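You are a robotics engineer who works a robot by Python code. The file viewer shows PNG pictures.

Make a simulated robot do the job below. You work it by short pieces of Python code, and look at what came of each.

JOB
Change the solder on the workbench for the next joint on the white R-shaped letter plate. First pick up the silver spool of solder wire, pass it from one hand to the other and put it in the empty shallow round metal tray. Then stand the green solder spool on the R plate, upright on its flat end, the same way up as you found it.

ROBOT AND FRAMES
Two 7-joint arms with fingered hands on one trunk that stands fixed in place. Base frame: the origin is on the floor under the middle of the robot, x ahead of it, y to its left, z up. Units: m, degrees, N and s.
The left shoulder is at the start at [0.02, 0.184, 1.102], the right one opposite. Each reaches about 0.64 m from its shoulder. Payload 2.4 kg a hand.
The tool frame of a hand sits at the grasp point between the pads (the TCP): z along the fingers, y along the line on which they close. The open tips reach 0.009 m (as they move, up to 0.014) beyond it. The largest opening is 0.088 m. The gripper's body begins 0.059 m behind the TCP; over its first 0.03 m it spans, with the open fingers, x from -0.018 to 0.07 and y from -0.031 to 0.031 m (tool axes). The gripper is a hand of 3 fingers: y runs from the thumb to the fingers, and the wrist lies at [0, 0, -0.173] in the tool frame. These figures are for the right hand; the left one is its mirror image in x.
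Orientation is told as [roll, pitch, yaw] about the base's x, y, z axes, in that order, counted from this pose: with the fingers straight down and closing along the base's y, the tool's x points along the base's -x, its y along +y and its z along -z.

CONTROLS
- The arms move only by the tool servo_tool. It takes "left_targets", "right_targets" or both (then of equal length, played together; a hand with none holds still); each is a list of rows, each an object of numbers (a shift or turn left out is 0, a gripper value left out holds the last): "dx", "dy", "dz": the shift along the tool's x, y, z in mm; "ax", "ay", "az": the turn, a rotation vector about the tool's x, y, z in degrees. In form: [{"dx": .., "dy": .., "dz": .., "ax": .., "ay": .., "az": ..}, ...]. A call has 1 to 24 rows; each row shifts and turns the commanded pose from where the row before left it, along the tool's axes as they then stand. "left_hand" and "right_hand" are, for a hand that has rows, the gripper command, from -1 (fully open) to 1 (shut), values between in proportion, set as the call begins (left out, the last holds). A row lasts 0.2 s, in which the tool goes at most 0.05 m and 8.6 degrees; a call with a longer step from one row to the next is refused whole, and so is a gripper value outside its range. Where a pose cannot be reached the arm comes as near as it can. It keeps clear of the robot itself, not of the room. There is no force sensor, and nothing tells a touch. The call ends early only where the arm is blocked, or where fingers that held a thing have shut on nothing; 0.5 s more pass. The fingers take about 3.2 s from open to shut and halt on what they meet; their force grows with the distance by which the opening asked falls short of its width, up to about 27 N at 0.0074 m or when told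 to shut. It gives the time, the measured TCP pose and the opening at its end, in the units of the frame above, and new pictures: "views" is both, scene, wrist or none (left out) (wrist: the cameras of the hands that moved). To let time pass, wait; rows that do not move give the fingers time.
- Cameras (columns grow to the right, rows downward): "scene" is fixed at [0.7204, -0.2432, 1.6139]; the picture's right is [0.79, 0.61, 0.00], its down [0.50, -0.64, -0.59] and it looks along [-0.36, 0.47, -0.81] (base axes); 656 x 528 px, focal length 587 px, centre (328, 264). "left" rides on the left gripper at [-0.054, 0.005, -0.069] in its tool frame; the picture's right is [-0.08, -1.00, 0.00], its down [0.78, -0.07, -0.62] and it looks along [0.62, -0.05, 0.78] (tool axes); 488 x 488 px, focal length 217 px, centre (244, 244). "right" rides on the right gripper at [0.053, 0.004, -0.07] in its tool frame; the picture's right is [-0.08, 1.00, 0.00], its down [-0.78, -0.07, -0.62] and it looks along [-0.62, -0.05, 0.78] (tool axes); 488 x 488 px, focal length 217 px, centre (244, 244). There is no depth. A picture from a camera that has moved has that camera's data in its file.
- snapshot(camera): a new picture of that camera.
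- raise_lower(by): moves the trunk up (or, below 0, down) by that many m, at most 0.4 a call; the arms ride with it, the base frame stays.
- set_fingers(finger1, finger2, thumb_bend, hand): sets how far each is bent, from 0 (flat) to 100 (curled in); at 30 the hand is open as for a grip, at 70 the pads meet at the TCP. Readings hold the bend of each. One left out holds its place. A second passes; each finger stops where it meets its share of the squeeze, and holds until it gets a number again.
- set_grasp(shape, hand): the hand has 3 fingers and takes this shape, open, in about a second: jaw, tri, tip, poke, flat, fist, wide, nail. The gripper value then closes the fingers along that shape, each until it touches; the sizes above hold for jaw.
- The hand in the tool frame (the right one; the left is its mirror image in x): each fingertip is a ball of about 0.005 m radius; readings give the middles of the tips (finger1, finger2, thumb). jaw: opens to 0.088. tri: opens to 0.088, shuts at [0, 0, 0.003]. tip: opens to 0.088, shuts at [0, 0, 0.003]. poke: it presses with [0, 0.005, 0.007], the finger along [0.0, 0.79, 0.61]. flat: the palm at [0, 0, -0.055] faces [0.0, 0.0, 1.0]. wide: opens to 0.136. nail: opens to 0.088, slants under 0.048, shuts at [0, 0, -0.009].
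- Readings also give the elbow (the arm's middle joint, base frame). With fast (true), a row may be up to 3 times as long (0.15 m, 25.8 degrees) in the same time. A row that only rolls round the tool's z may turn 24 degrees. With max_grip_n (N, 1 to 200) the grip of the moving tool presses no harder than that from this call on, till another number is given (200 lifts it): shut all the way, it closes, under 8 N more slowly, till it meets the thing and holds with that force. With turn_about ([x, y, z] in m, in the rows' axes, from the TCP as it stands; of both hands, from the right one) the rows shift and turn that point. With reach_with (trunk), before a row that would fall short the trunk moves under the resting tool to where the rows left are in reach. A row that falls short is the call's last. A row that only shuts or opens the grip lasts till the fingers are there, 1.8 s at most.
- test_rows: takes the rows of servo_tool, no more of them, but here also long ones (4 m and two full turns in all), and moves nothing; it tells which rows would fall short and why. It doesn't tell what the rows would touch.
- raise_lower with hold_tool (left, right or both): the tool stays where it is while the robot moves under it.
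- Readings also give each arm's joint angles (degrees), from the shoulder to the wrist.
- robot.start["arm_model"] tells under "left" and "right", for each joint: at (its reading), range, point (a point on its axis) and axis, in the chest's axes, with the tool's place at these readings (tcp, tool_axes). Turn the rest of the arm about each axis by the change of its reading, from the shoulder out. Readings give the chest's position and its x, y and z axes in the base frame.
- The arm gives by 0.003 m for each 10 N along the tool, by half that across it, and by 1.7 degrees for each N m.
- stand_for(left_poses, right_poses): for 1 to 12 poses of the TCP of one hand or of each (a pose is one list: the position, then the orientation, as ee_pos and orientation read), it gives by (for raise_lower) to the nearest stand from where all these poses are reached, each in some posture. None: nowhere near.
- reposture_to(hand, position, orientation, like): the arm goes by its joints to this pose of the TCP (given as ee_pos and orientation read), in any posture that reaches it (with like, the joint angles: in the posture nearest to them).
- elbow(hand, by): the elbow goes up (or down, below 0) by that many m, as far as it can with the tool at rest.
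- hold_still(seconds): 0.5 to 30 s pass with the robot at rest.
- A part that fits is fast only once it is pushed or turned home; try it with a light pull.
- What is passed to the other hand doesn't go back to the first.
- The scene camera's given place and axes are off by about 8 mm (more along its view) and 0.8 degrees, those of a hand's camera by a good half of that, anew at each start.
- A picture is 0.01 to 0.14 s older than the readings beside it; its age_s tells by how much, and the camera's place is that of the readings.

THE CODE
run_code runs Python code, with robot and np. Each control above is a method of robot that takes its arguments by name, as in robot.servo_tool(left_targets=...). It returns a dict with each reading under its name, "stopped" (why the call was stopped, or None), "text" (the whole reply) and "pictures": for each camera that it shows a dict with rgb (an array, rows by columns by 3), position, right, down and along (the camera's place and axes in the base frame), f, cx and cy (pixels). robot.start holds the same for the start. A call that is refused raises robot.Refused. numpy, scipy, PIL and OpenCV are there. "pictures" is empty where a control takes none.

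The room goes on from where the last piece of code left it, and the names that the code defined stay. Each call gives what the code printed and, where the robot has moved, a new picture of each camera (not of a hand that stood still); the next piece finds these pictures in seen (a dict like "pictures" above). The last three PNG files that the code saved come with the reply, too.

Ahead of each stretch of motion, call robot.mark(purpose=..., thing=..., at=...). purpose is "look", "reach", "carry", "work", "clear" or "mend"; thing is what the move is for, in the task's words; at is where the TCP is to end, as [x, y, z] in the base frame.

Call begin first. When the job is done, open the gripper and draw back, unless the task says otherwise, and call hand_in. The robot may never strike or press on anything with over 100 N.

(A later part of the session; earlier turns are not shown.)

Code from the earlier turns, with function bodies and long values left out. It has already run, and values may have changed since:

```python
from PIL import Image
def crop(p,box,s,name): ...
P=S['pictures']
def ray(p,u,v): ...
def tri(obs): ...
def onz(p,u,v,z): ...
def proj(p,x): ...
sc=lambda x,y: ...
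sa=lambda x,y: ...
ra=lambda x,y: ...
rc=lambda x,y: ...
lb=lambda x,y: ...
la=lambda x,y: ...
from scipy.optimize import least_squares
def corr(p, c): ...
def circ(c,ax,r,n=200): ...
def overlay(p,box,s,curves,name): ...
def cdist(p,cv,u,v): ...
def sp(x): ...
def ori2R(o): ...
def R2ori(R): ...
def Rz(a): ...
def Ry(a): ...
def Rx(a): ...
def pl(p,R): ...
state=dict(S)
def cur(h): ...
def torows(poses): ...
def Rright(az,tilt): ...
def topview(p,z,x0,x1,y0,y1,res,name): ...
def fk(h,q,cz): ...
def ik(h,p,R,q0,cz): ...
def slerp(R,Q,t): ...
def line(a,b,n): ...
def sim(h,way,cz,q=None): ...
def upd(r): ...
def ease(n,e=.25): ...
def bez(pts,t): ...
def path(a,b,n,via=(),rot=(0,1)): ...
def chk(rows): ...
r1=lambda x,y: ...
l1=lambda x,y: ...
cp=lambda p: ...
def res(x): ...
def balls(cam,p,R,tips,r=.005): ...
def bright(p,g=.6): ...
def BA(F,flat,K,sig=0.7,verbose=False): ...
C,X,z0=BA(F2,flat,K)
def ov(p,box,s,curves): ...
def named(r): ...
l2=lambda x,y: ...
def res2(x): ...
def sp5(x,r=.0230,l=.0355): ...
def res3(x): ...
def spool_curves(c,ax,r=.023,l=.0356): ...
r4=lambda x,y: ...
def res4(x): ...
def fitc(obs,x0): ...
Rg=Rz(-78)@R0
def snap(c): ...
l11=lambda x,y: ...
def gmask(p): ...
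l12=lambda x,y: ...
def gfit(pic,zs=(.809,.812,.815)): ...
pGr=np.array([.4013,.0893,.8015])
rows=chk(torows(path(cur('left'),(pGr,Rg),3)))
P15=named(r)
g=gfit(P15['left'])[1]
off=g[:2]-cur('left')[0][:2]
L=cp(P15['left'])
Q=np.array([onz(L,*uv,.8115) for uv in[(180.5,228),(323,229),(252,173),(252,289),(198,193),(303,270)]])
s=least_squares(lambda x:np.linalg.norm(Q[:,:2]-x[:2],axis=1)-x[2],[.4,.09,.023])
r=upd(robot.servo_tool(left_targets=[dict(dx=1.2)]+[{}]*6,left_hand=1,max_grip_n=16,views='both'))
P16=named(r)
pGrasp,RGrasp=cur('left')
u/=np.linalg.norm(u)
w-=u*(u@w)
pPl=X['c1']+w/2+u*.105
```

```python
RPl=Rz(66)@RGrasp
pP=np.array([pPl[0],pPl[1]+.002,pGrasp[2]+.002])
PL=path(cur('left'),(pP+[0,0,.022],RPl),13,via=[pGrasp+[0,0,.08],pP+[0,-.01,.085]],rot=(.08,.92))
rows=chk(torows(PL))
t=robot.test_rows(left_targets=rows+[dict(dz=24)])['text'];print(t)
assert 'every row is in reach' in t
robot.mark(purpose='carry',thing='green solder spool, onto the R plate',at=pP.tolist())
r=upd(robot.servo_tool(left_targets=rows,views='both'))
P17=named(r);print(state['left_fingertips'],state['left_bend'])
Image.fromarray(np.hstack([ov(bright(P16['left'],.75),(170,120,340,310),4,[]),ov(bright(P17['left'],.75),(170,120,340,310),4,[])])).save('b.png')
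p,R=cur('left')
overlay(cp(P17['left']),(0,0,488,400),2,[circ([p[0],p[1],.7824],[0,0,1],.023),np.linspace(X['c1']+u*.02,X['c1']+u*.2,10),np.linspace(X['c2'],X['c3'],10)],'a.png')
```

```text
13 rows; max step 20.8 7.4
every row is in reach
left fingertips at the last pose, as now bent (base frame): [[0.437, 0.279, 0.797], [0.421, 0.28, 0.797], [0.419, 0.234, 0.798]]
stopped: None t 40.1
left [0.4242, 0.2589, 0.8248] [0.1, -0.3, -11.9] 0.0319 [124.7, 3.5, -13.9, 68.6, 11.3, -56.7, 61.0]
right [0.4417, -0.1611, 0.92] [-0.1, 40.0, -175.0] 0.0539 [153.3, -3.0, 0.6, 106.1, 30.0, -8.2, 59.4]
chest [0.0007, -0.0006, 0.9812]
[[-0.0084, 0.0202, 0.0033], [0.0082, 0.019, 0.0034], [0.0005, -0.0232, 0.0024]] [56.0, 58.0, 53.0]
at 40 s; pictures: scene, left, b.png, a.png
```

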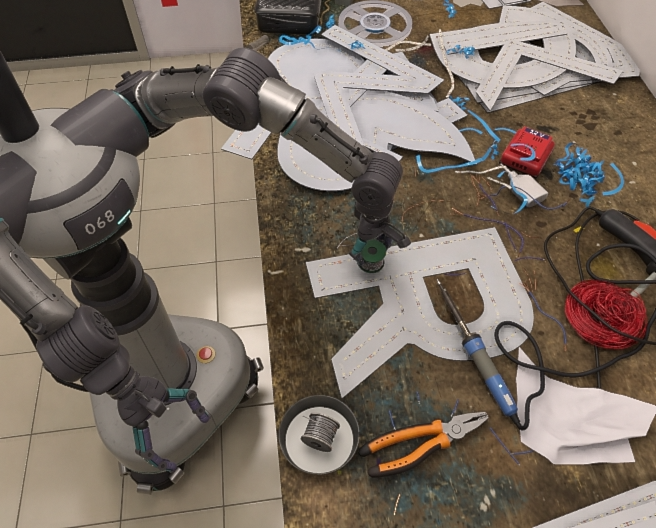

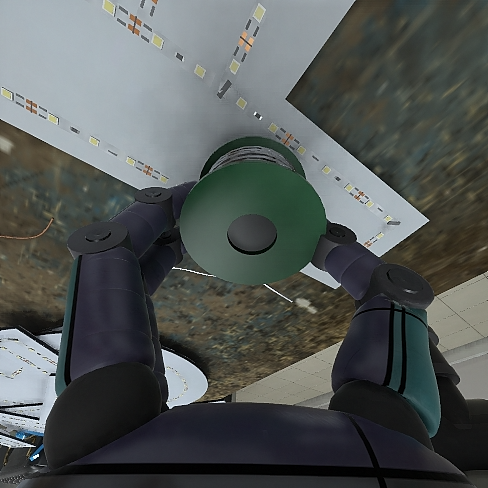

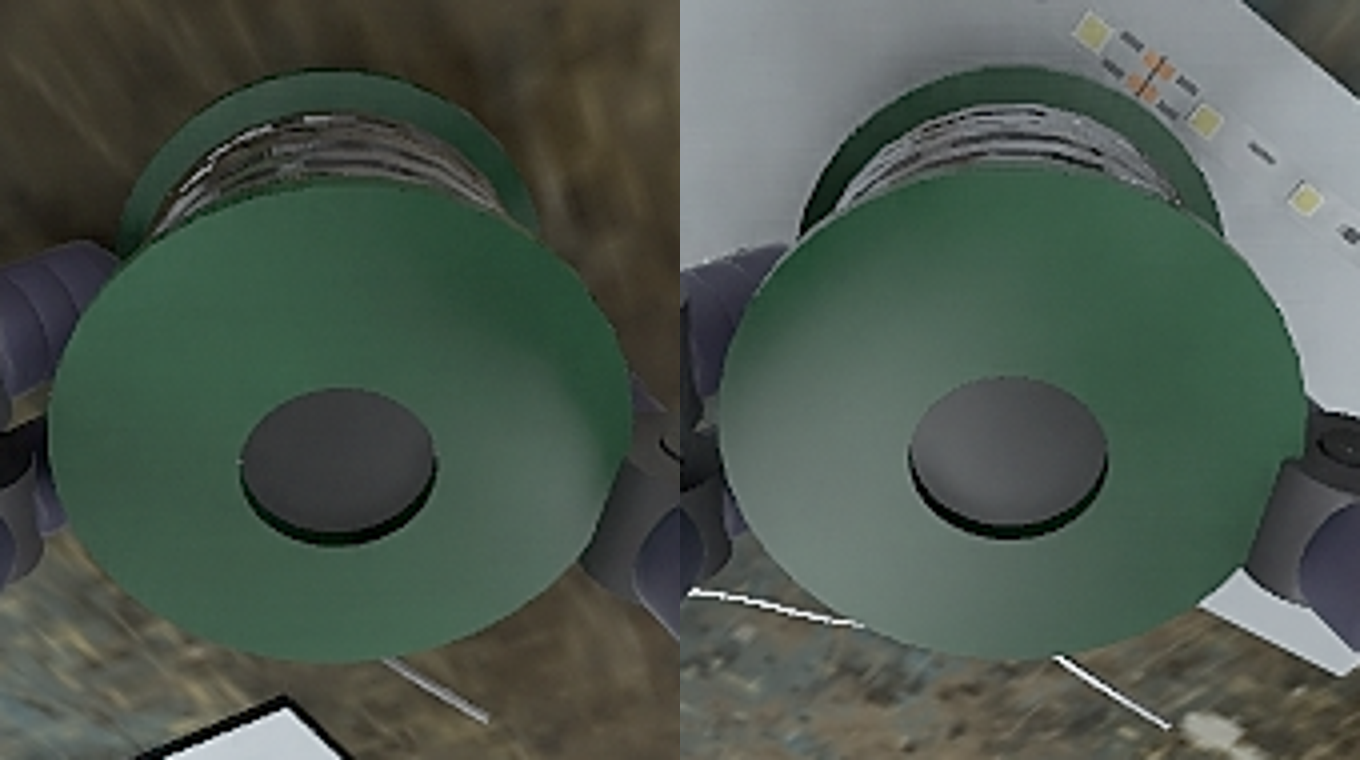

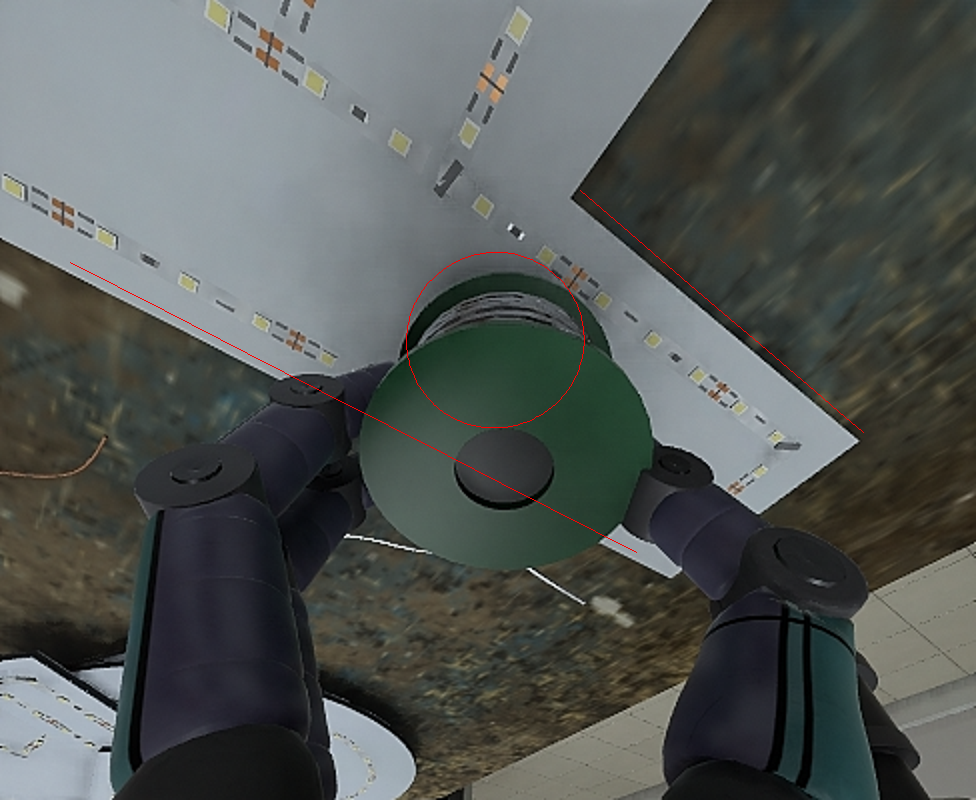

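```python
L=cp(P17['left']);wn=w/np.linalg.norm(w)
a=np.mean([onz(L,x/2,y/2,.783)@wn for x,y in[(400,142),(484,206),(603,300),(653,340)]]);b=np.mean([onz(L,x/2,y/2,.783)@wn for x,y in[(188,282),(261,322),(328,358)]])
cs=onz(L,252.3,234.5,p[2]+.0135)
sh=(a+b)/2-cs@wn;print('strip gap',a-b,'spool',cs,'shift',sh)
assert abs(sh)<.008
pP=p+wn*sh;pP[2]=pGrasp[2]+.0008
robot.mark(purpose='carry',thing='green solder spool, onto the R plate',at=pP.tolist())
rows=chk(torows([cur('left')]+[(pP+[0,0,h],R) for h in(.015,.007,.0025,0)]))
r=upd(robot.servo_tool(left_targets=rows,views='both'))
P18=named(r);print(state['left_fingertips'],state['left_bend'])
Image.fromarray(np.hstack([ov(bright(P17['left'],.75),(170,120,340,310),4,[]),ov(bright(P18['left'],.75),(170,120,340,310),4,[])])).save('b.png')
crop(P18['scene'],(320,220,430,320),8,'a.png')
```

```text
strip gap 0.05001029561208642 spool [0.4264 0.258  0.8383] shift -0.00237728350861649
4 rows; max step 8.4 0.0
stopped: None t 41.2
left [0.4223, 0.2596, 0.803] [0.0, -0.7, -12.0] 0.0319 [122.1, 4.2, -13.3, 69.4, 11.7, -53.0, 60.3]
right [0.4412, -0.1614, 0.9202] [-0.1, 40.0, -175.0] 0.0539 [153.3, -3.0, 0.6, 106.1, 30.0, -8.2, 59.4]
chest [0.0002, -0.0009, 0.9813]
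[[-0.0084, 0.0202, 0.0033], [0.0082, 0.019, 0.0034], [0.0005, -0.0232, 0.0024]] [56.0, 58.0, 53.0]
at 41 s; pictures: scene, left, b.png, a.png
```

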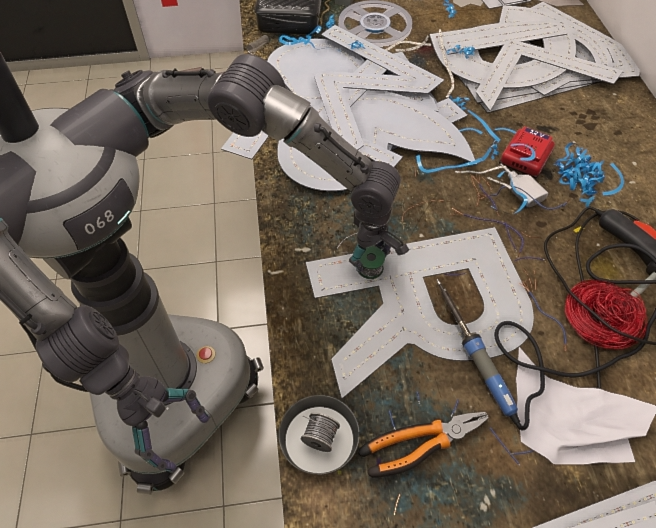

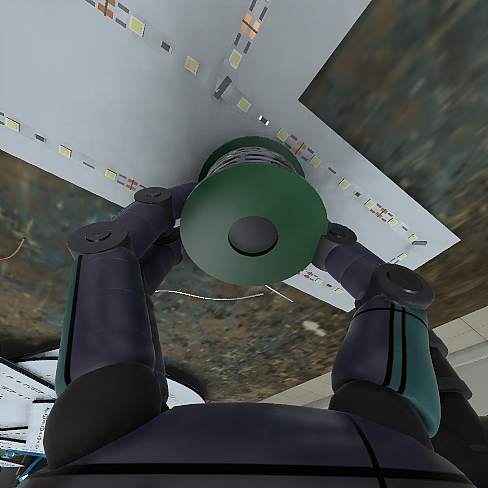

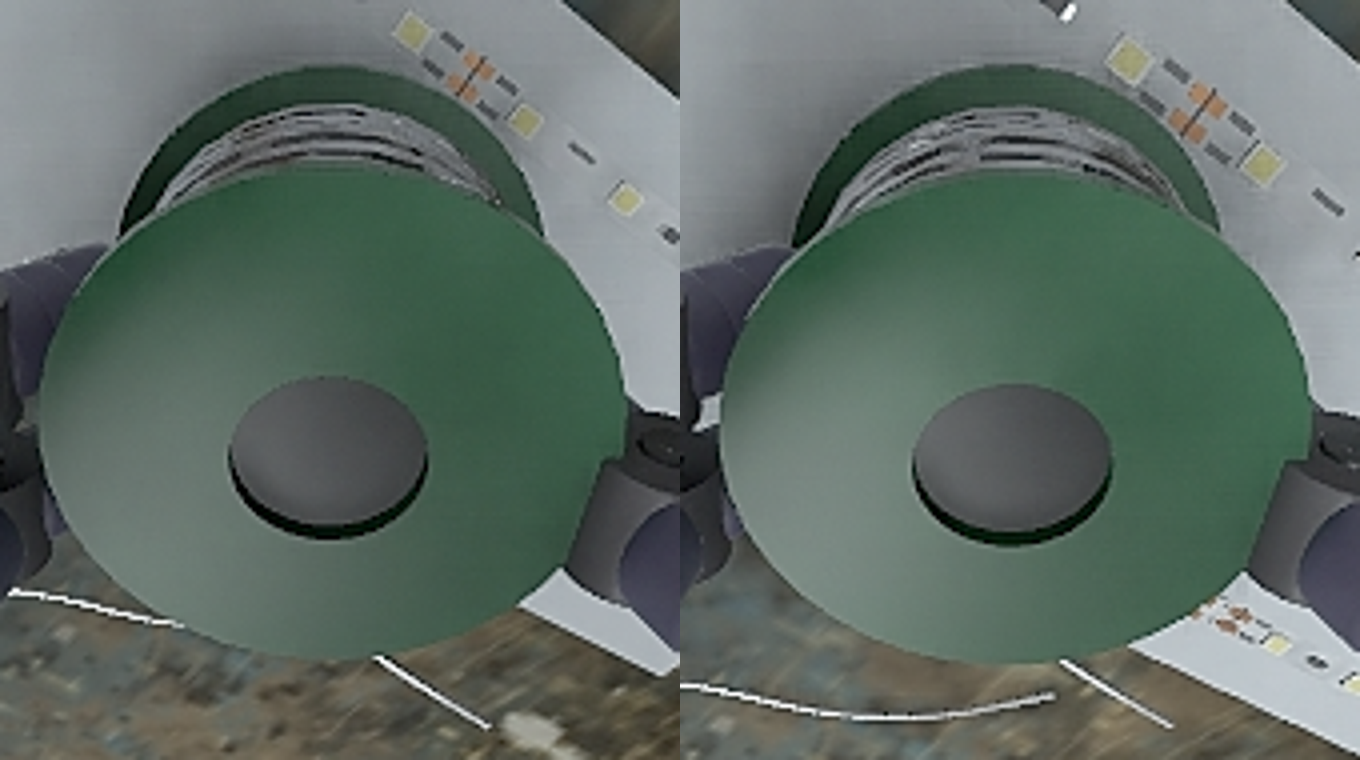

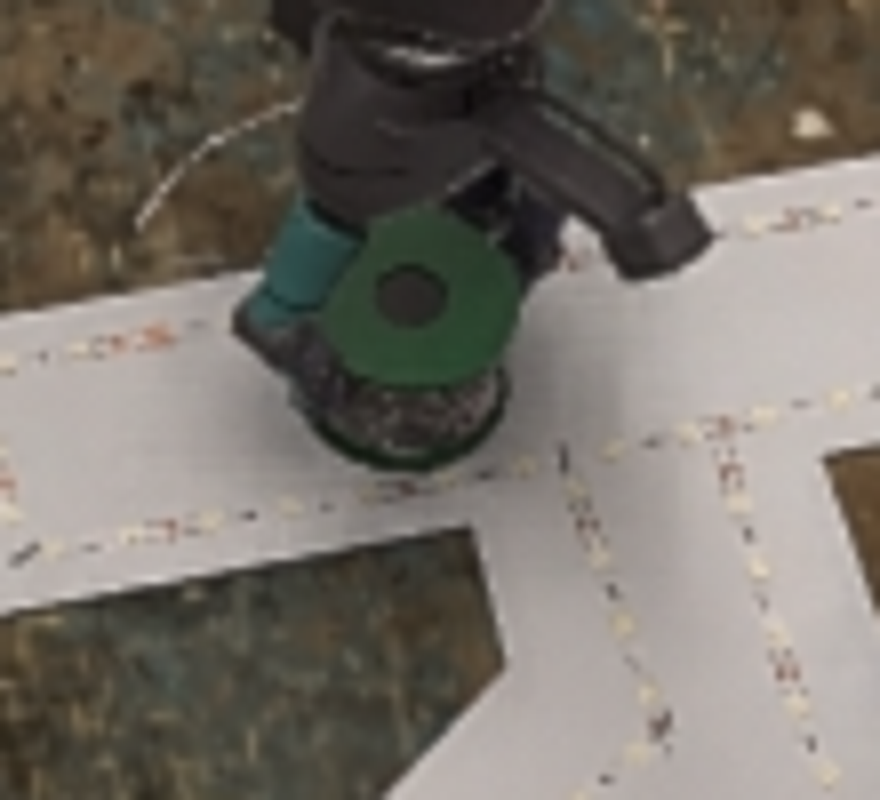

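```python
p,R=cur('left')
pE=p+[-.05,.02,.13]
rows=[{}]*7+chk(torows(path((p,R),(pE,R),7,via=[p+[0,0,.06],p+[0,0,.10]])))
t=robot.test_rows(left_targets=rows)['text'];print(t)
assert 'every row is in reach' in t
robot.mark(purpose='clear',thing='green solder spool, on the R plate',at=pE.tolist())
r=upd(robot.servo_tool(left_targets=rows,left_hand=-.7,views='both'))
P19=named(r);fin=snap('scene')
Image.fromarray(np.hstack([P['scene']['rgb'][:,220:],fin['rgb'][:,220:]])).resize((1744,1056),Image.BICUBIC).save('a.png')
overlay(cp(fin),(260,220,460,490),4,[circ([.4243,.259,.7824],[0,0,1],.023),circ([.4243,.259,.8145],[0,0,1],.023)],'b.png')
```

```text
7 rows; max step 25.6 0.0
every row is in reach
left fingertips at the last pose, as now bent (base frame): [[0.385, 0.299, 0.928], [0.369, 0.301, 0.929], [0.368, 0.257, 0.93]]
stopped: None t 46.0
left [0.3728, 0.2821, 0.9326] [-0.2, -0.7, -12.1] 0.0741 [147.1, 4.1, -18.7, 80.9, 7.9, -66.3, 56.9]
right [0.4414, -0.1612, 0.9201] [-0.1, 40.0, -175.0] 0.0539 [153.3, -3.0, 0.6, 106.1, 30.0, -8.2, 59.4]
chest [0.0004, -0.0007, 0.9812]
at 46 s; pictures: scene, left, a.png, b.png
```

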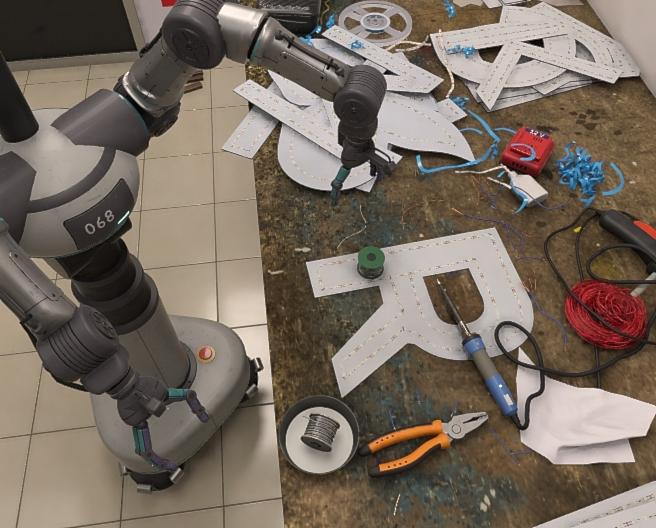

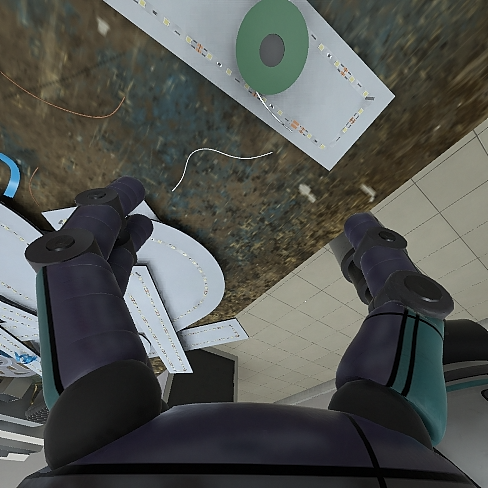

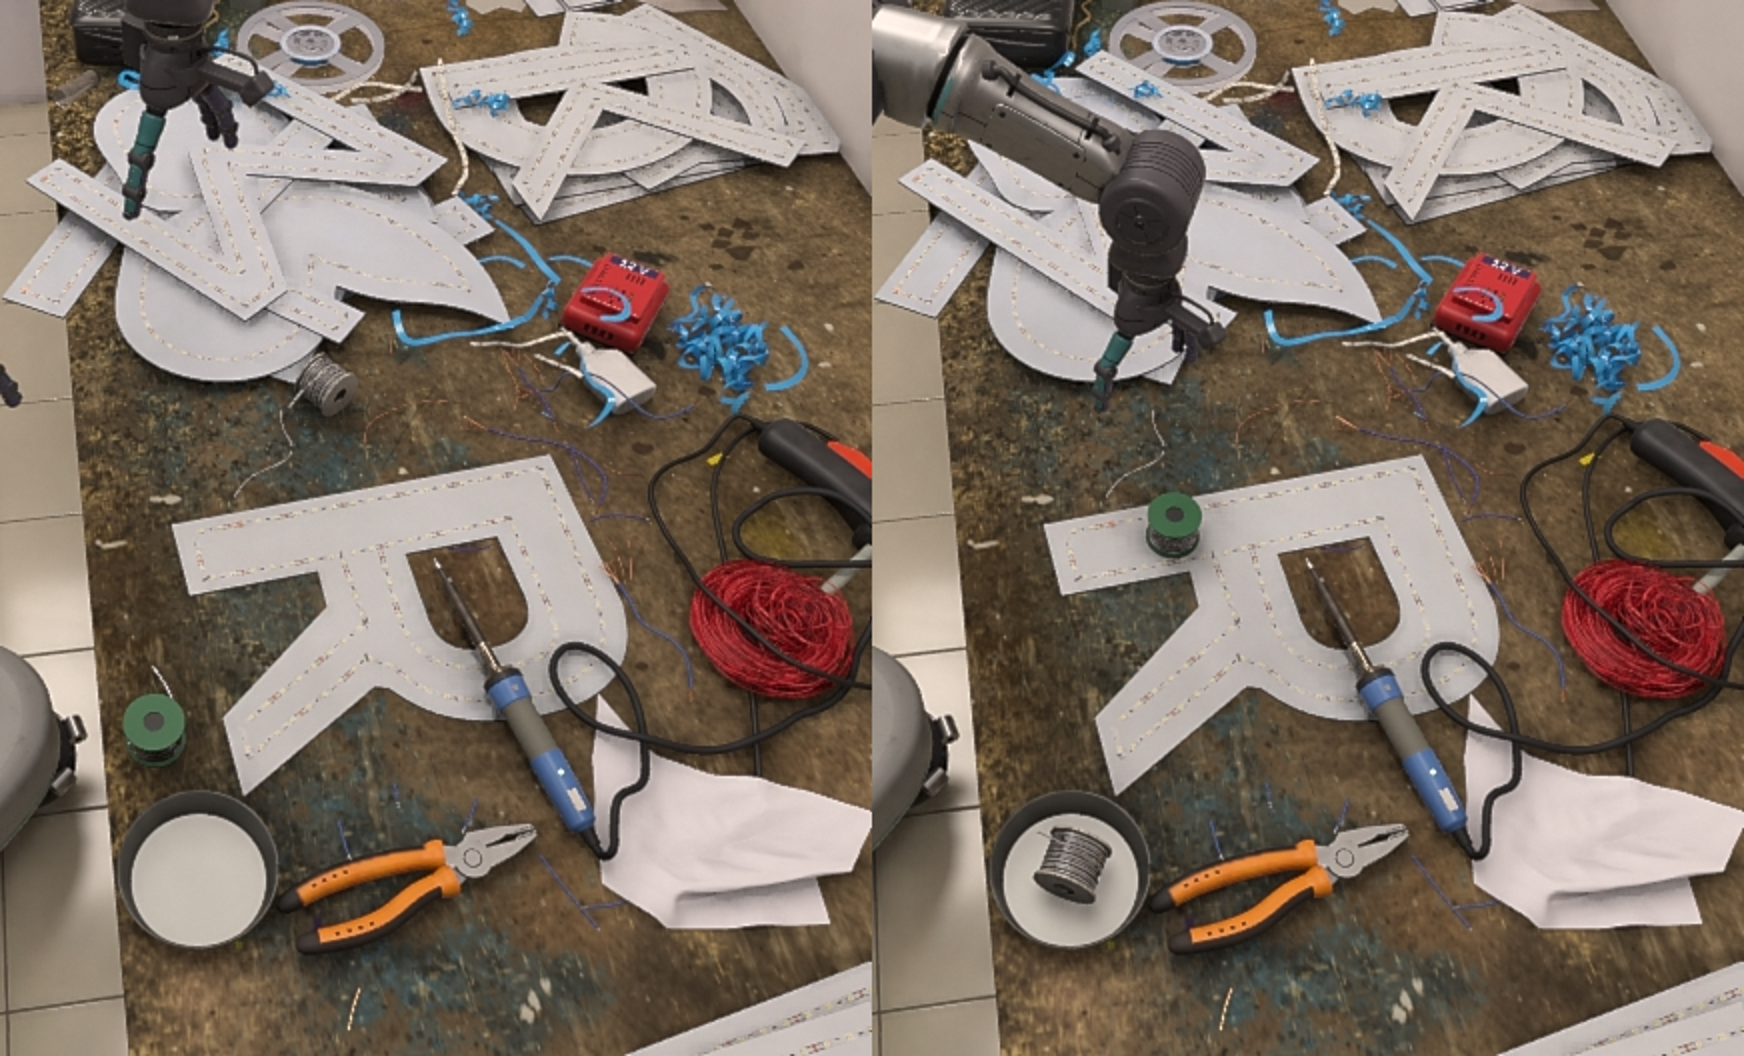

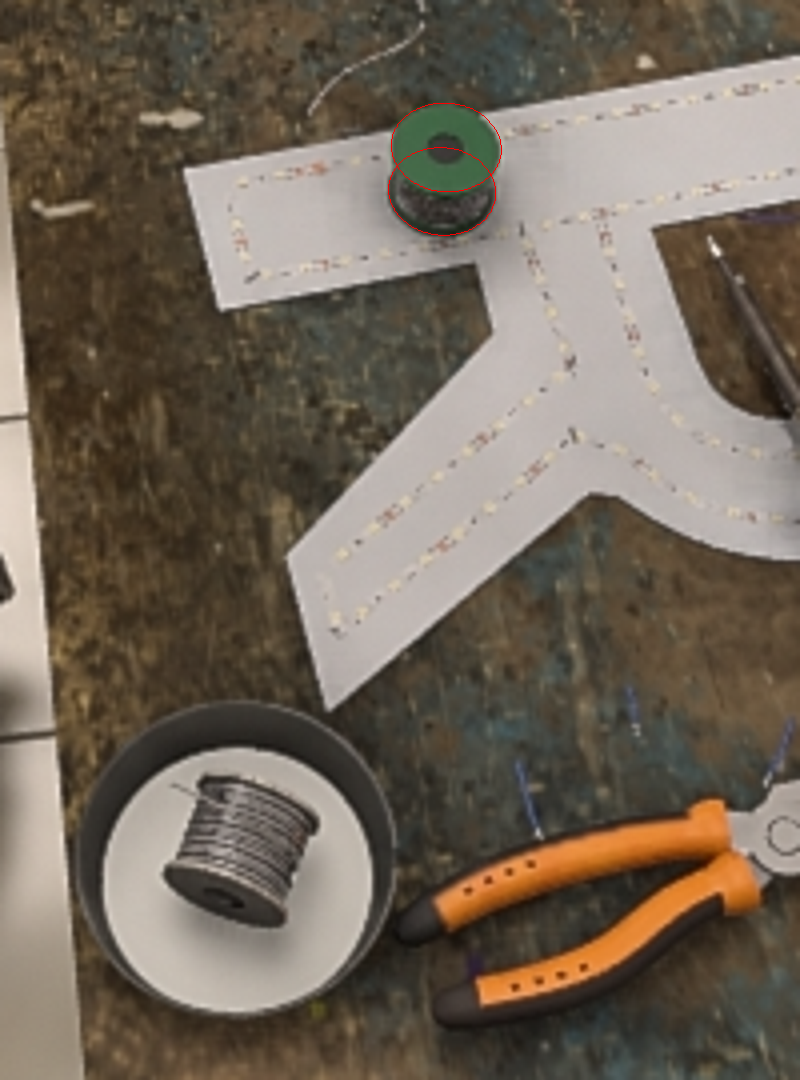

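Request:
hand_in()

```text
Handed in.
```

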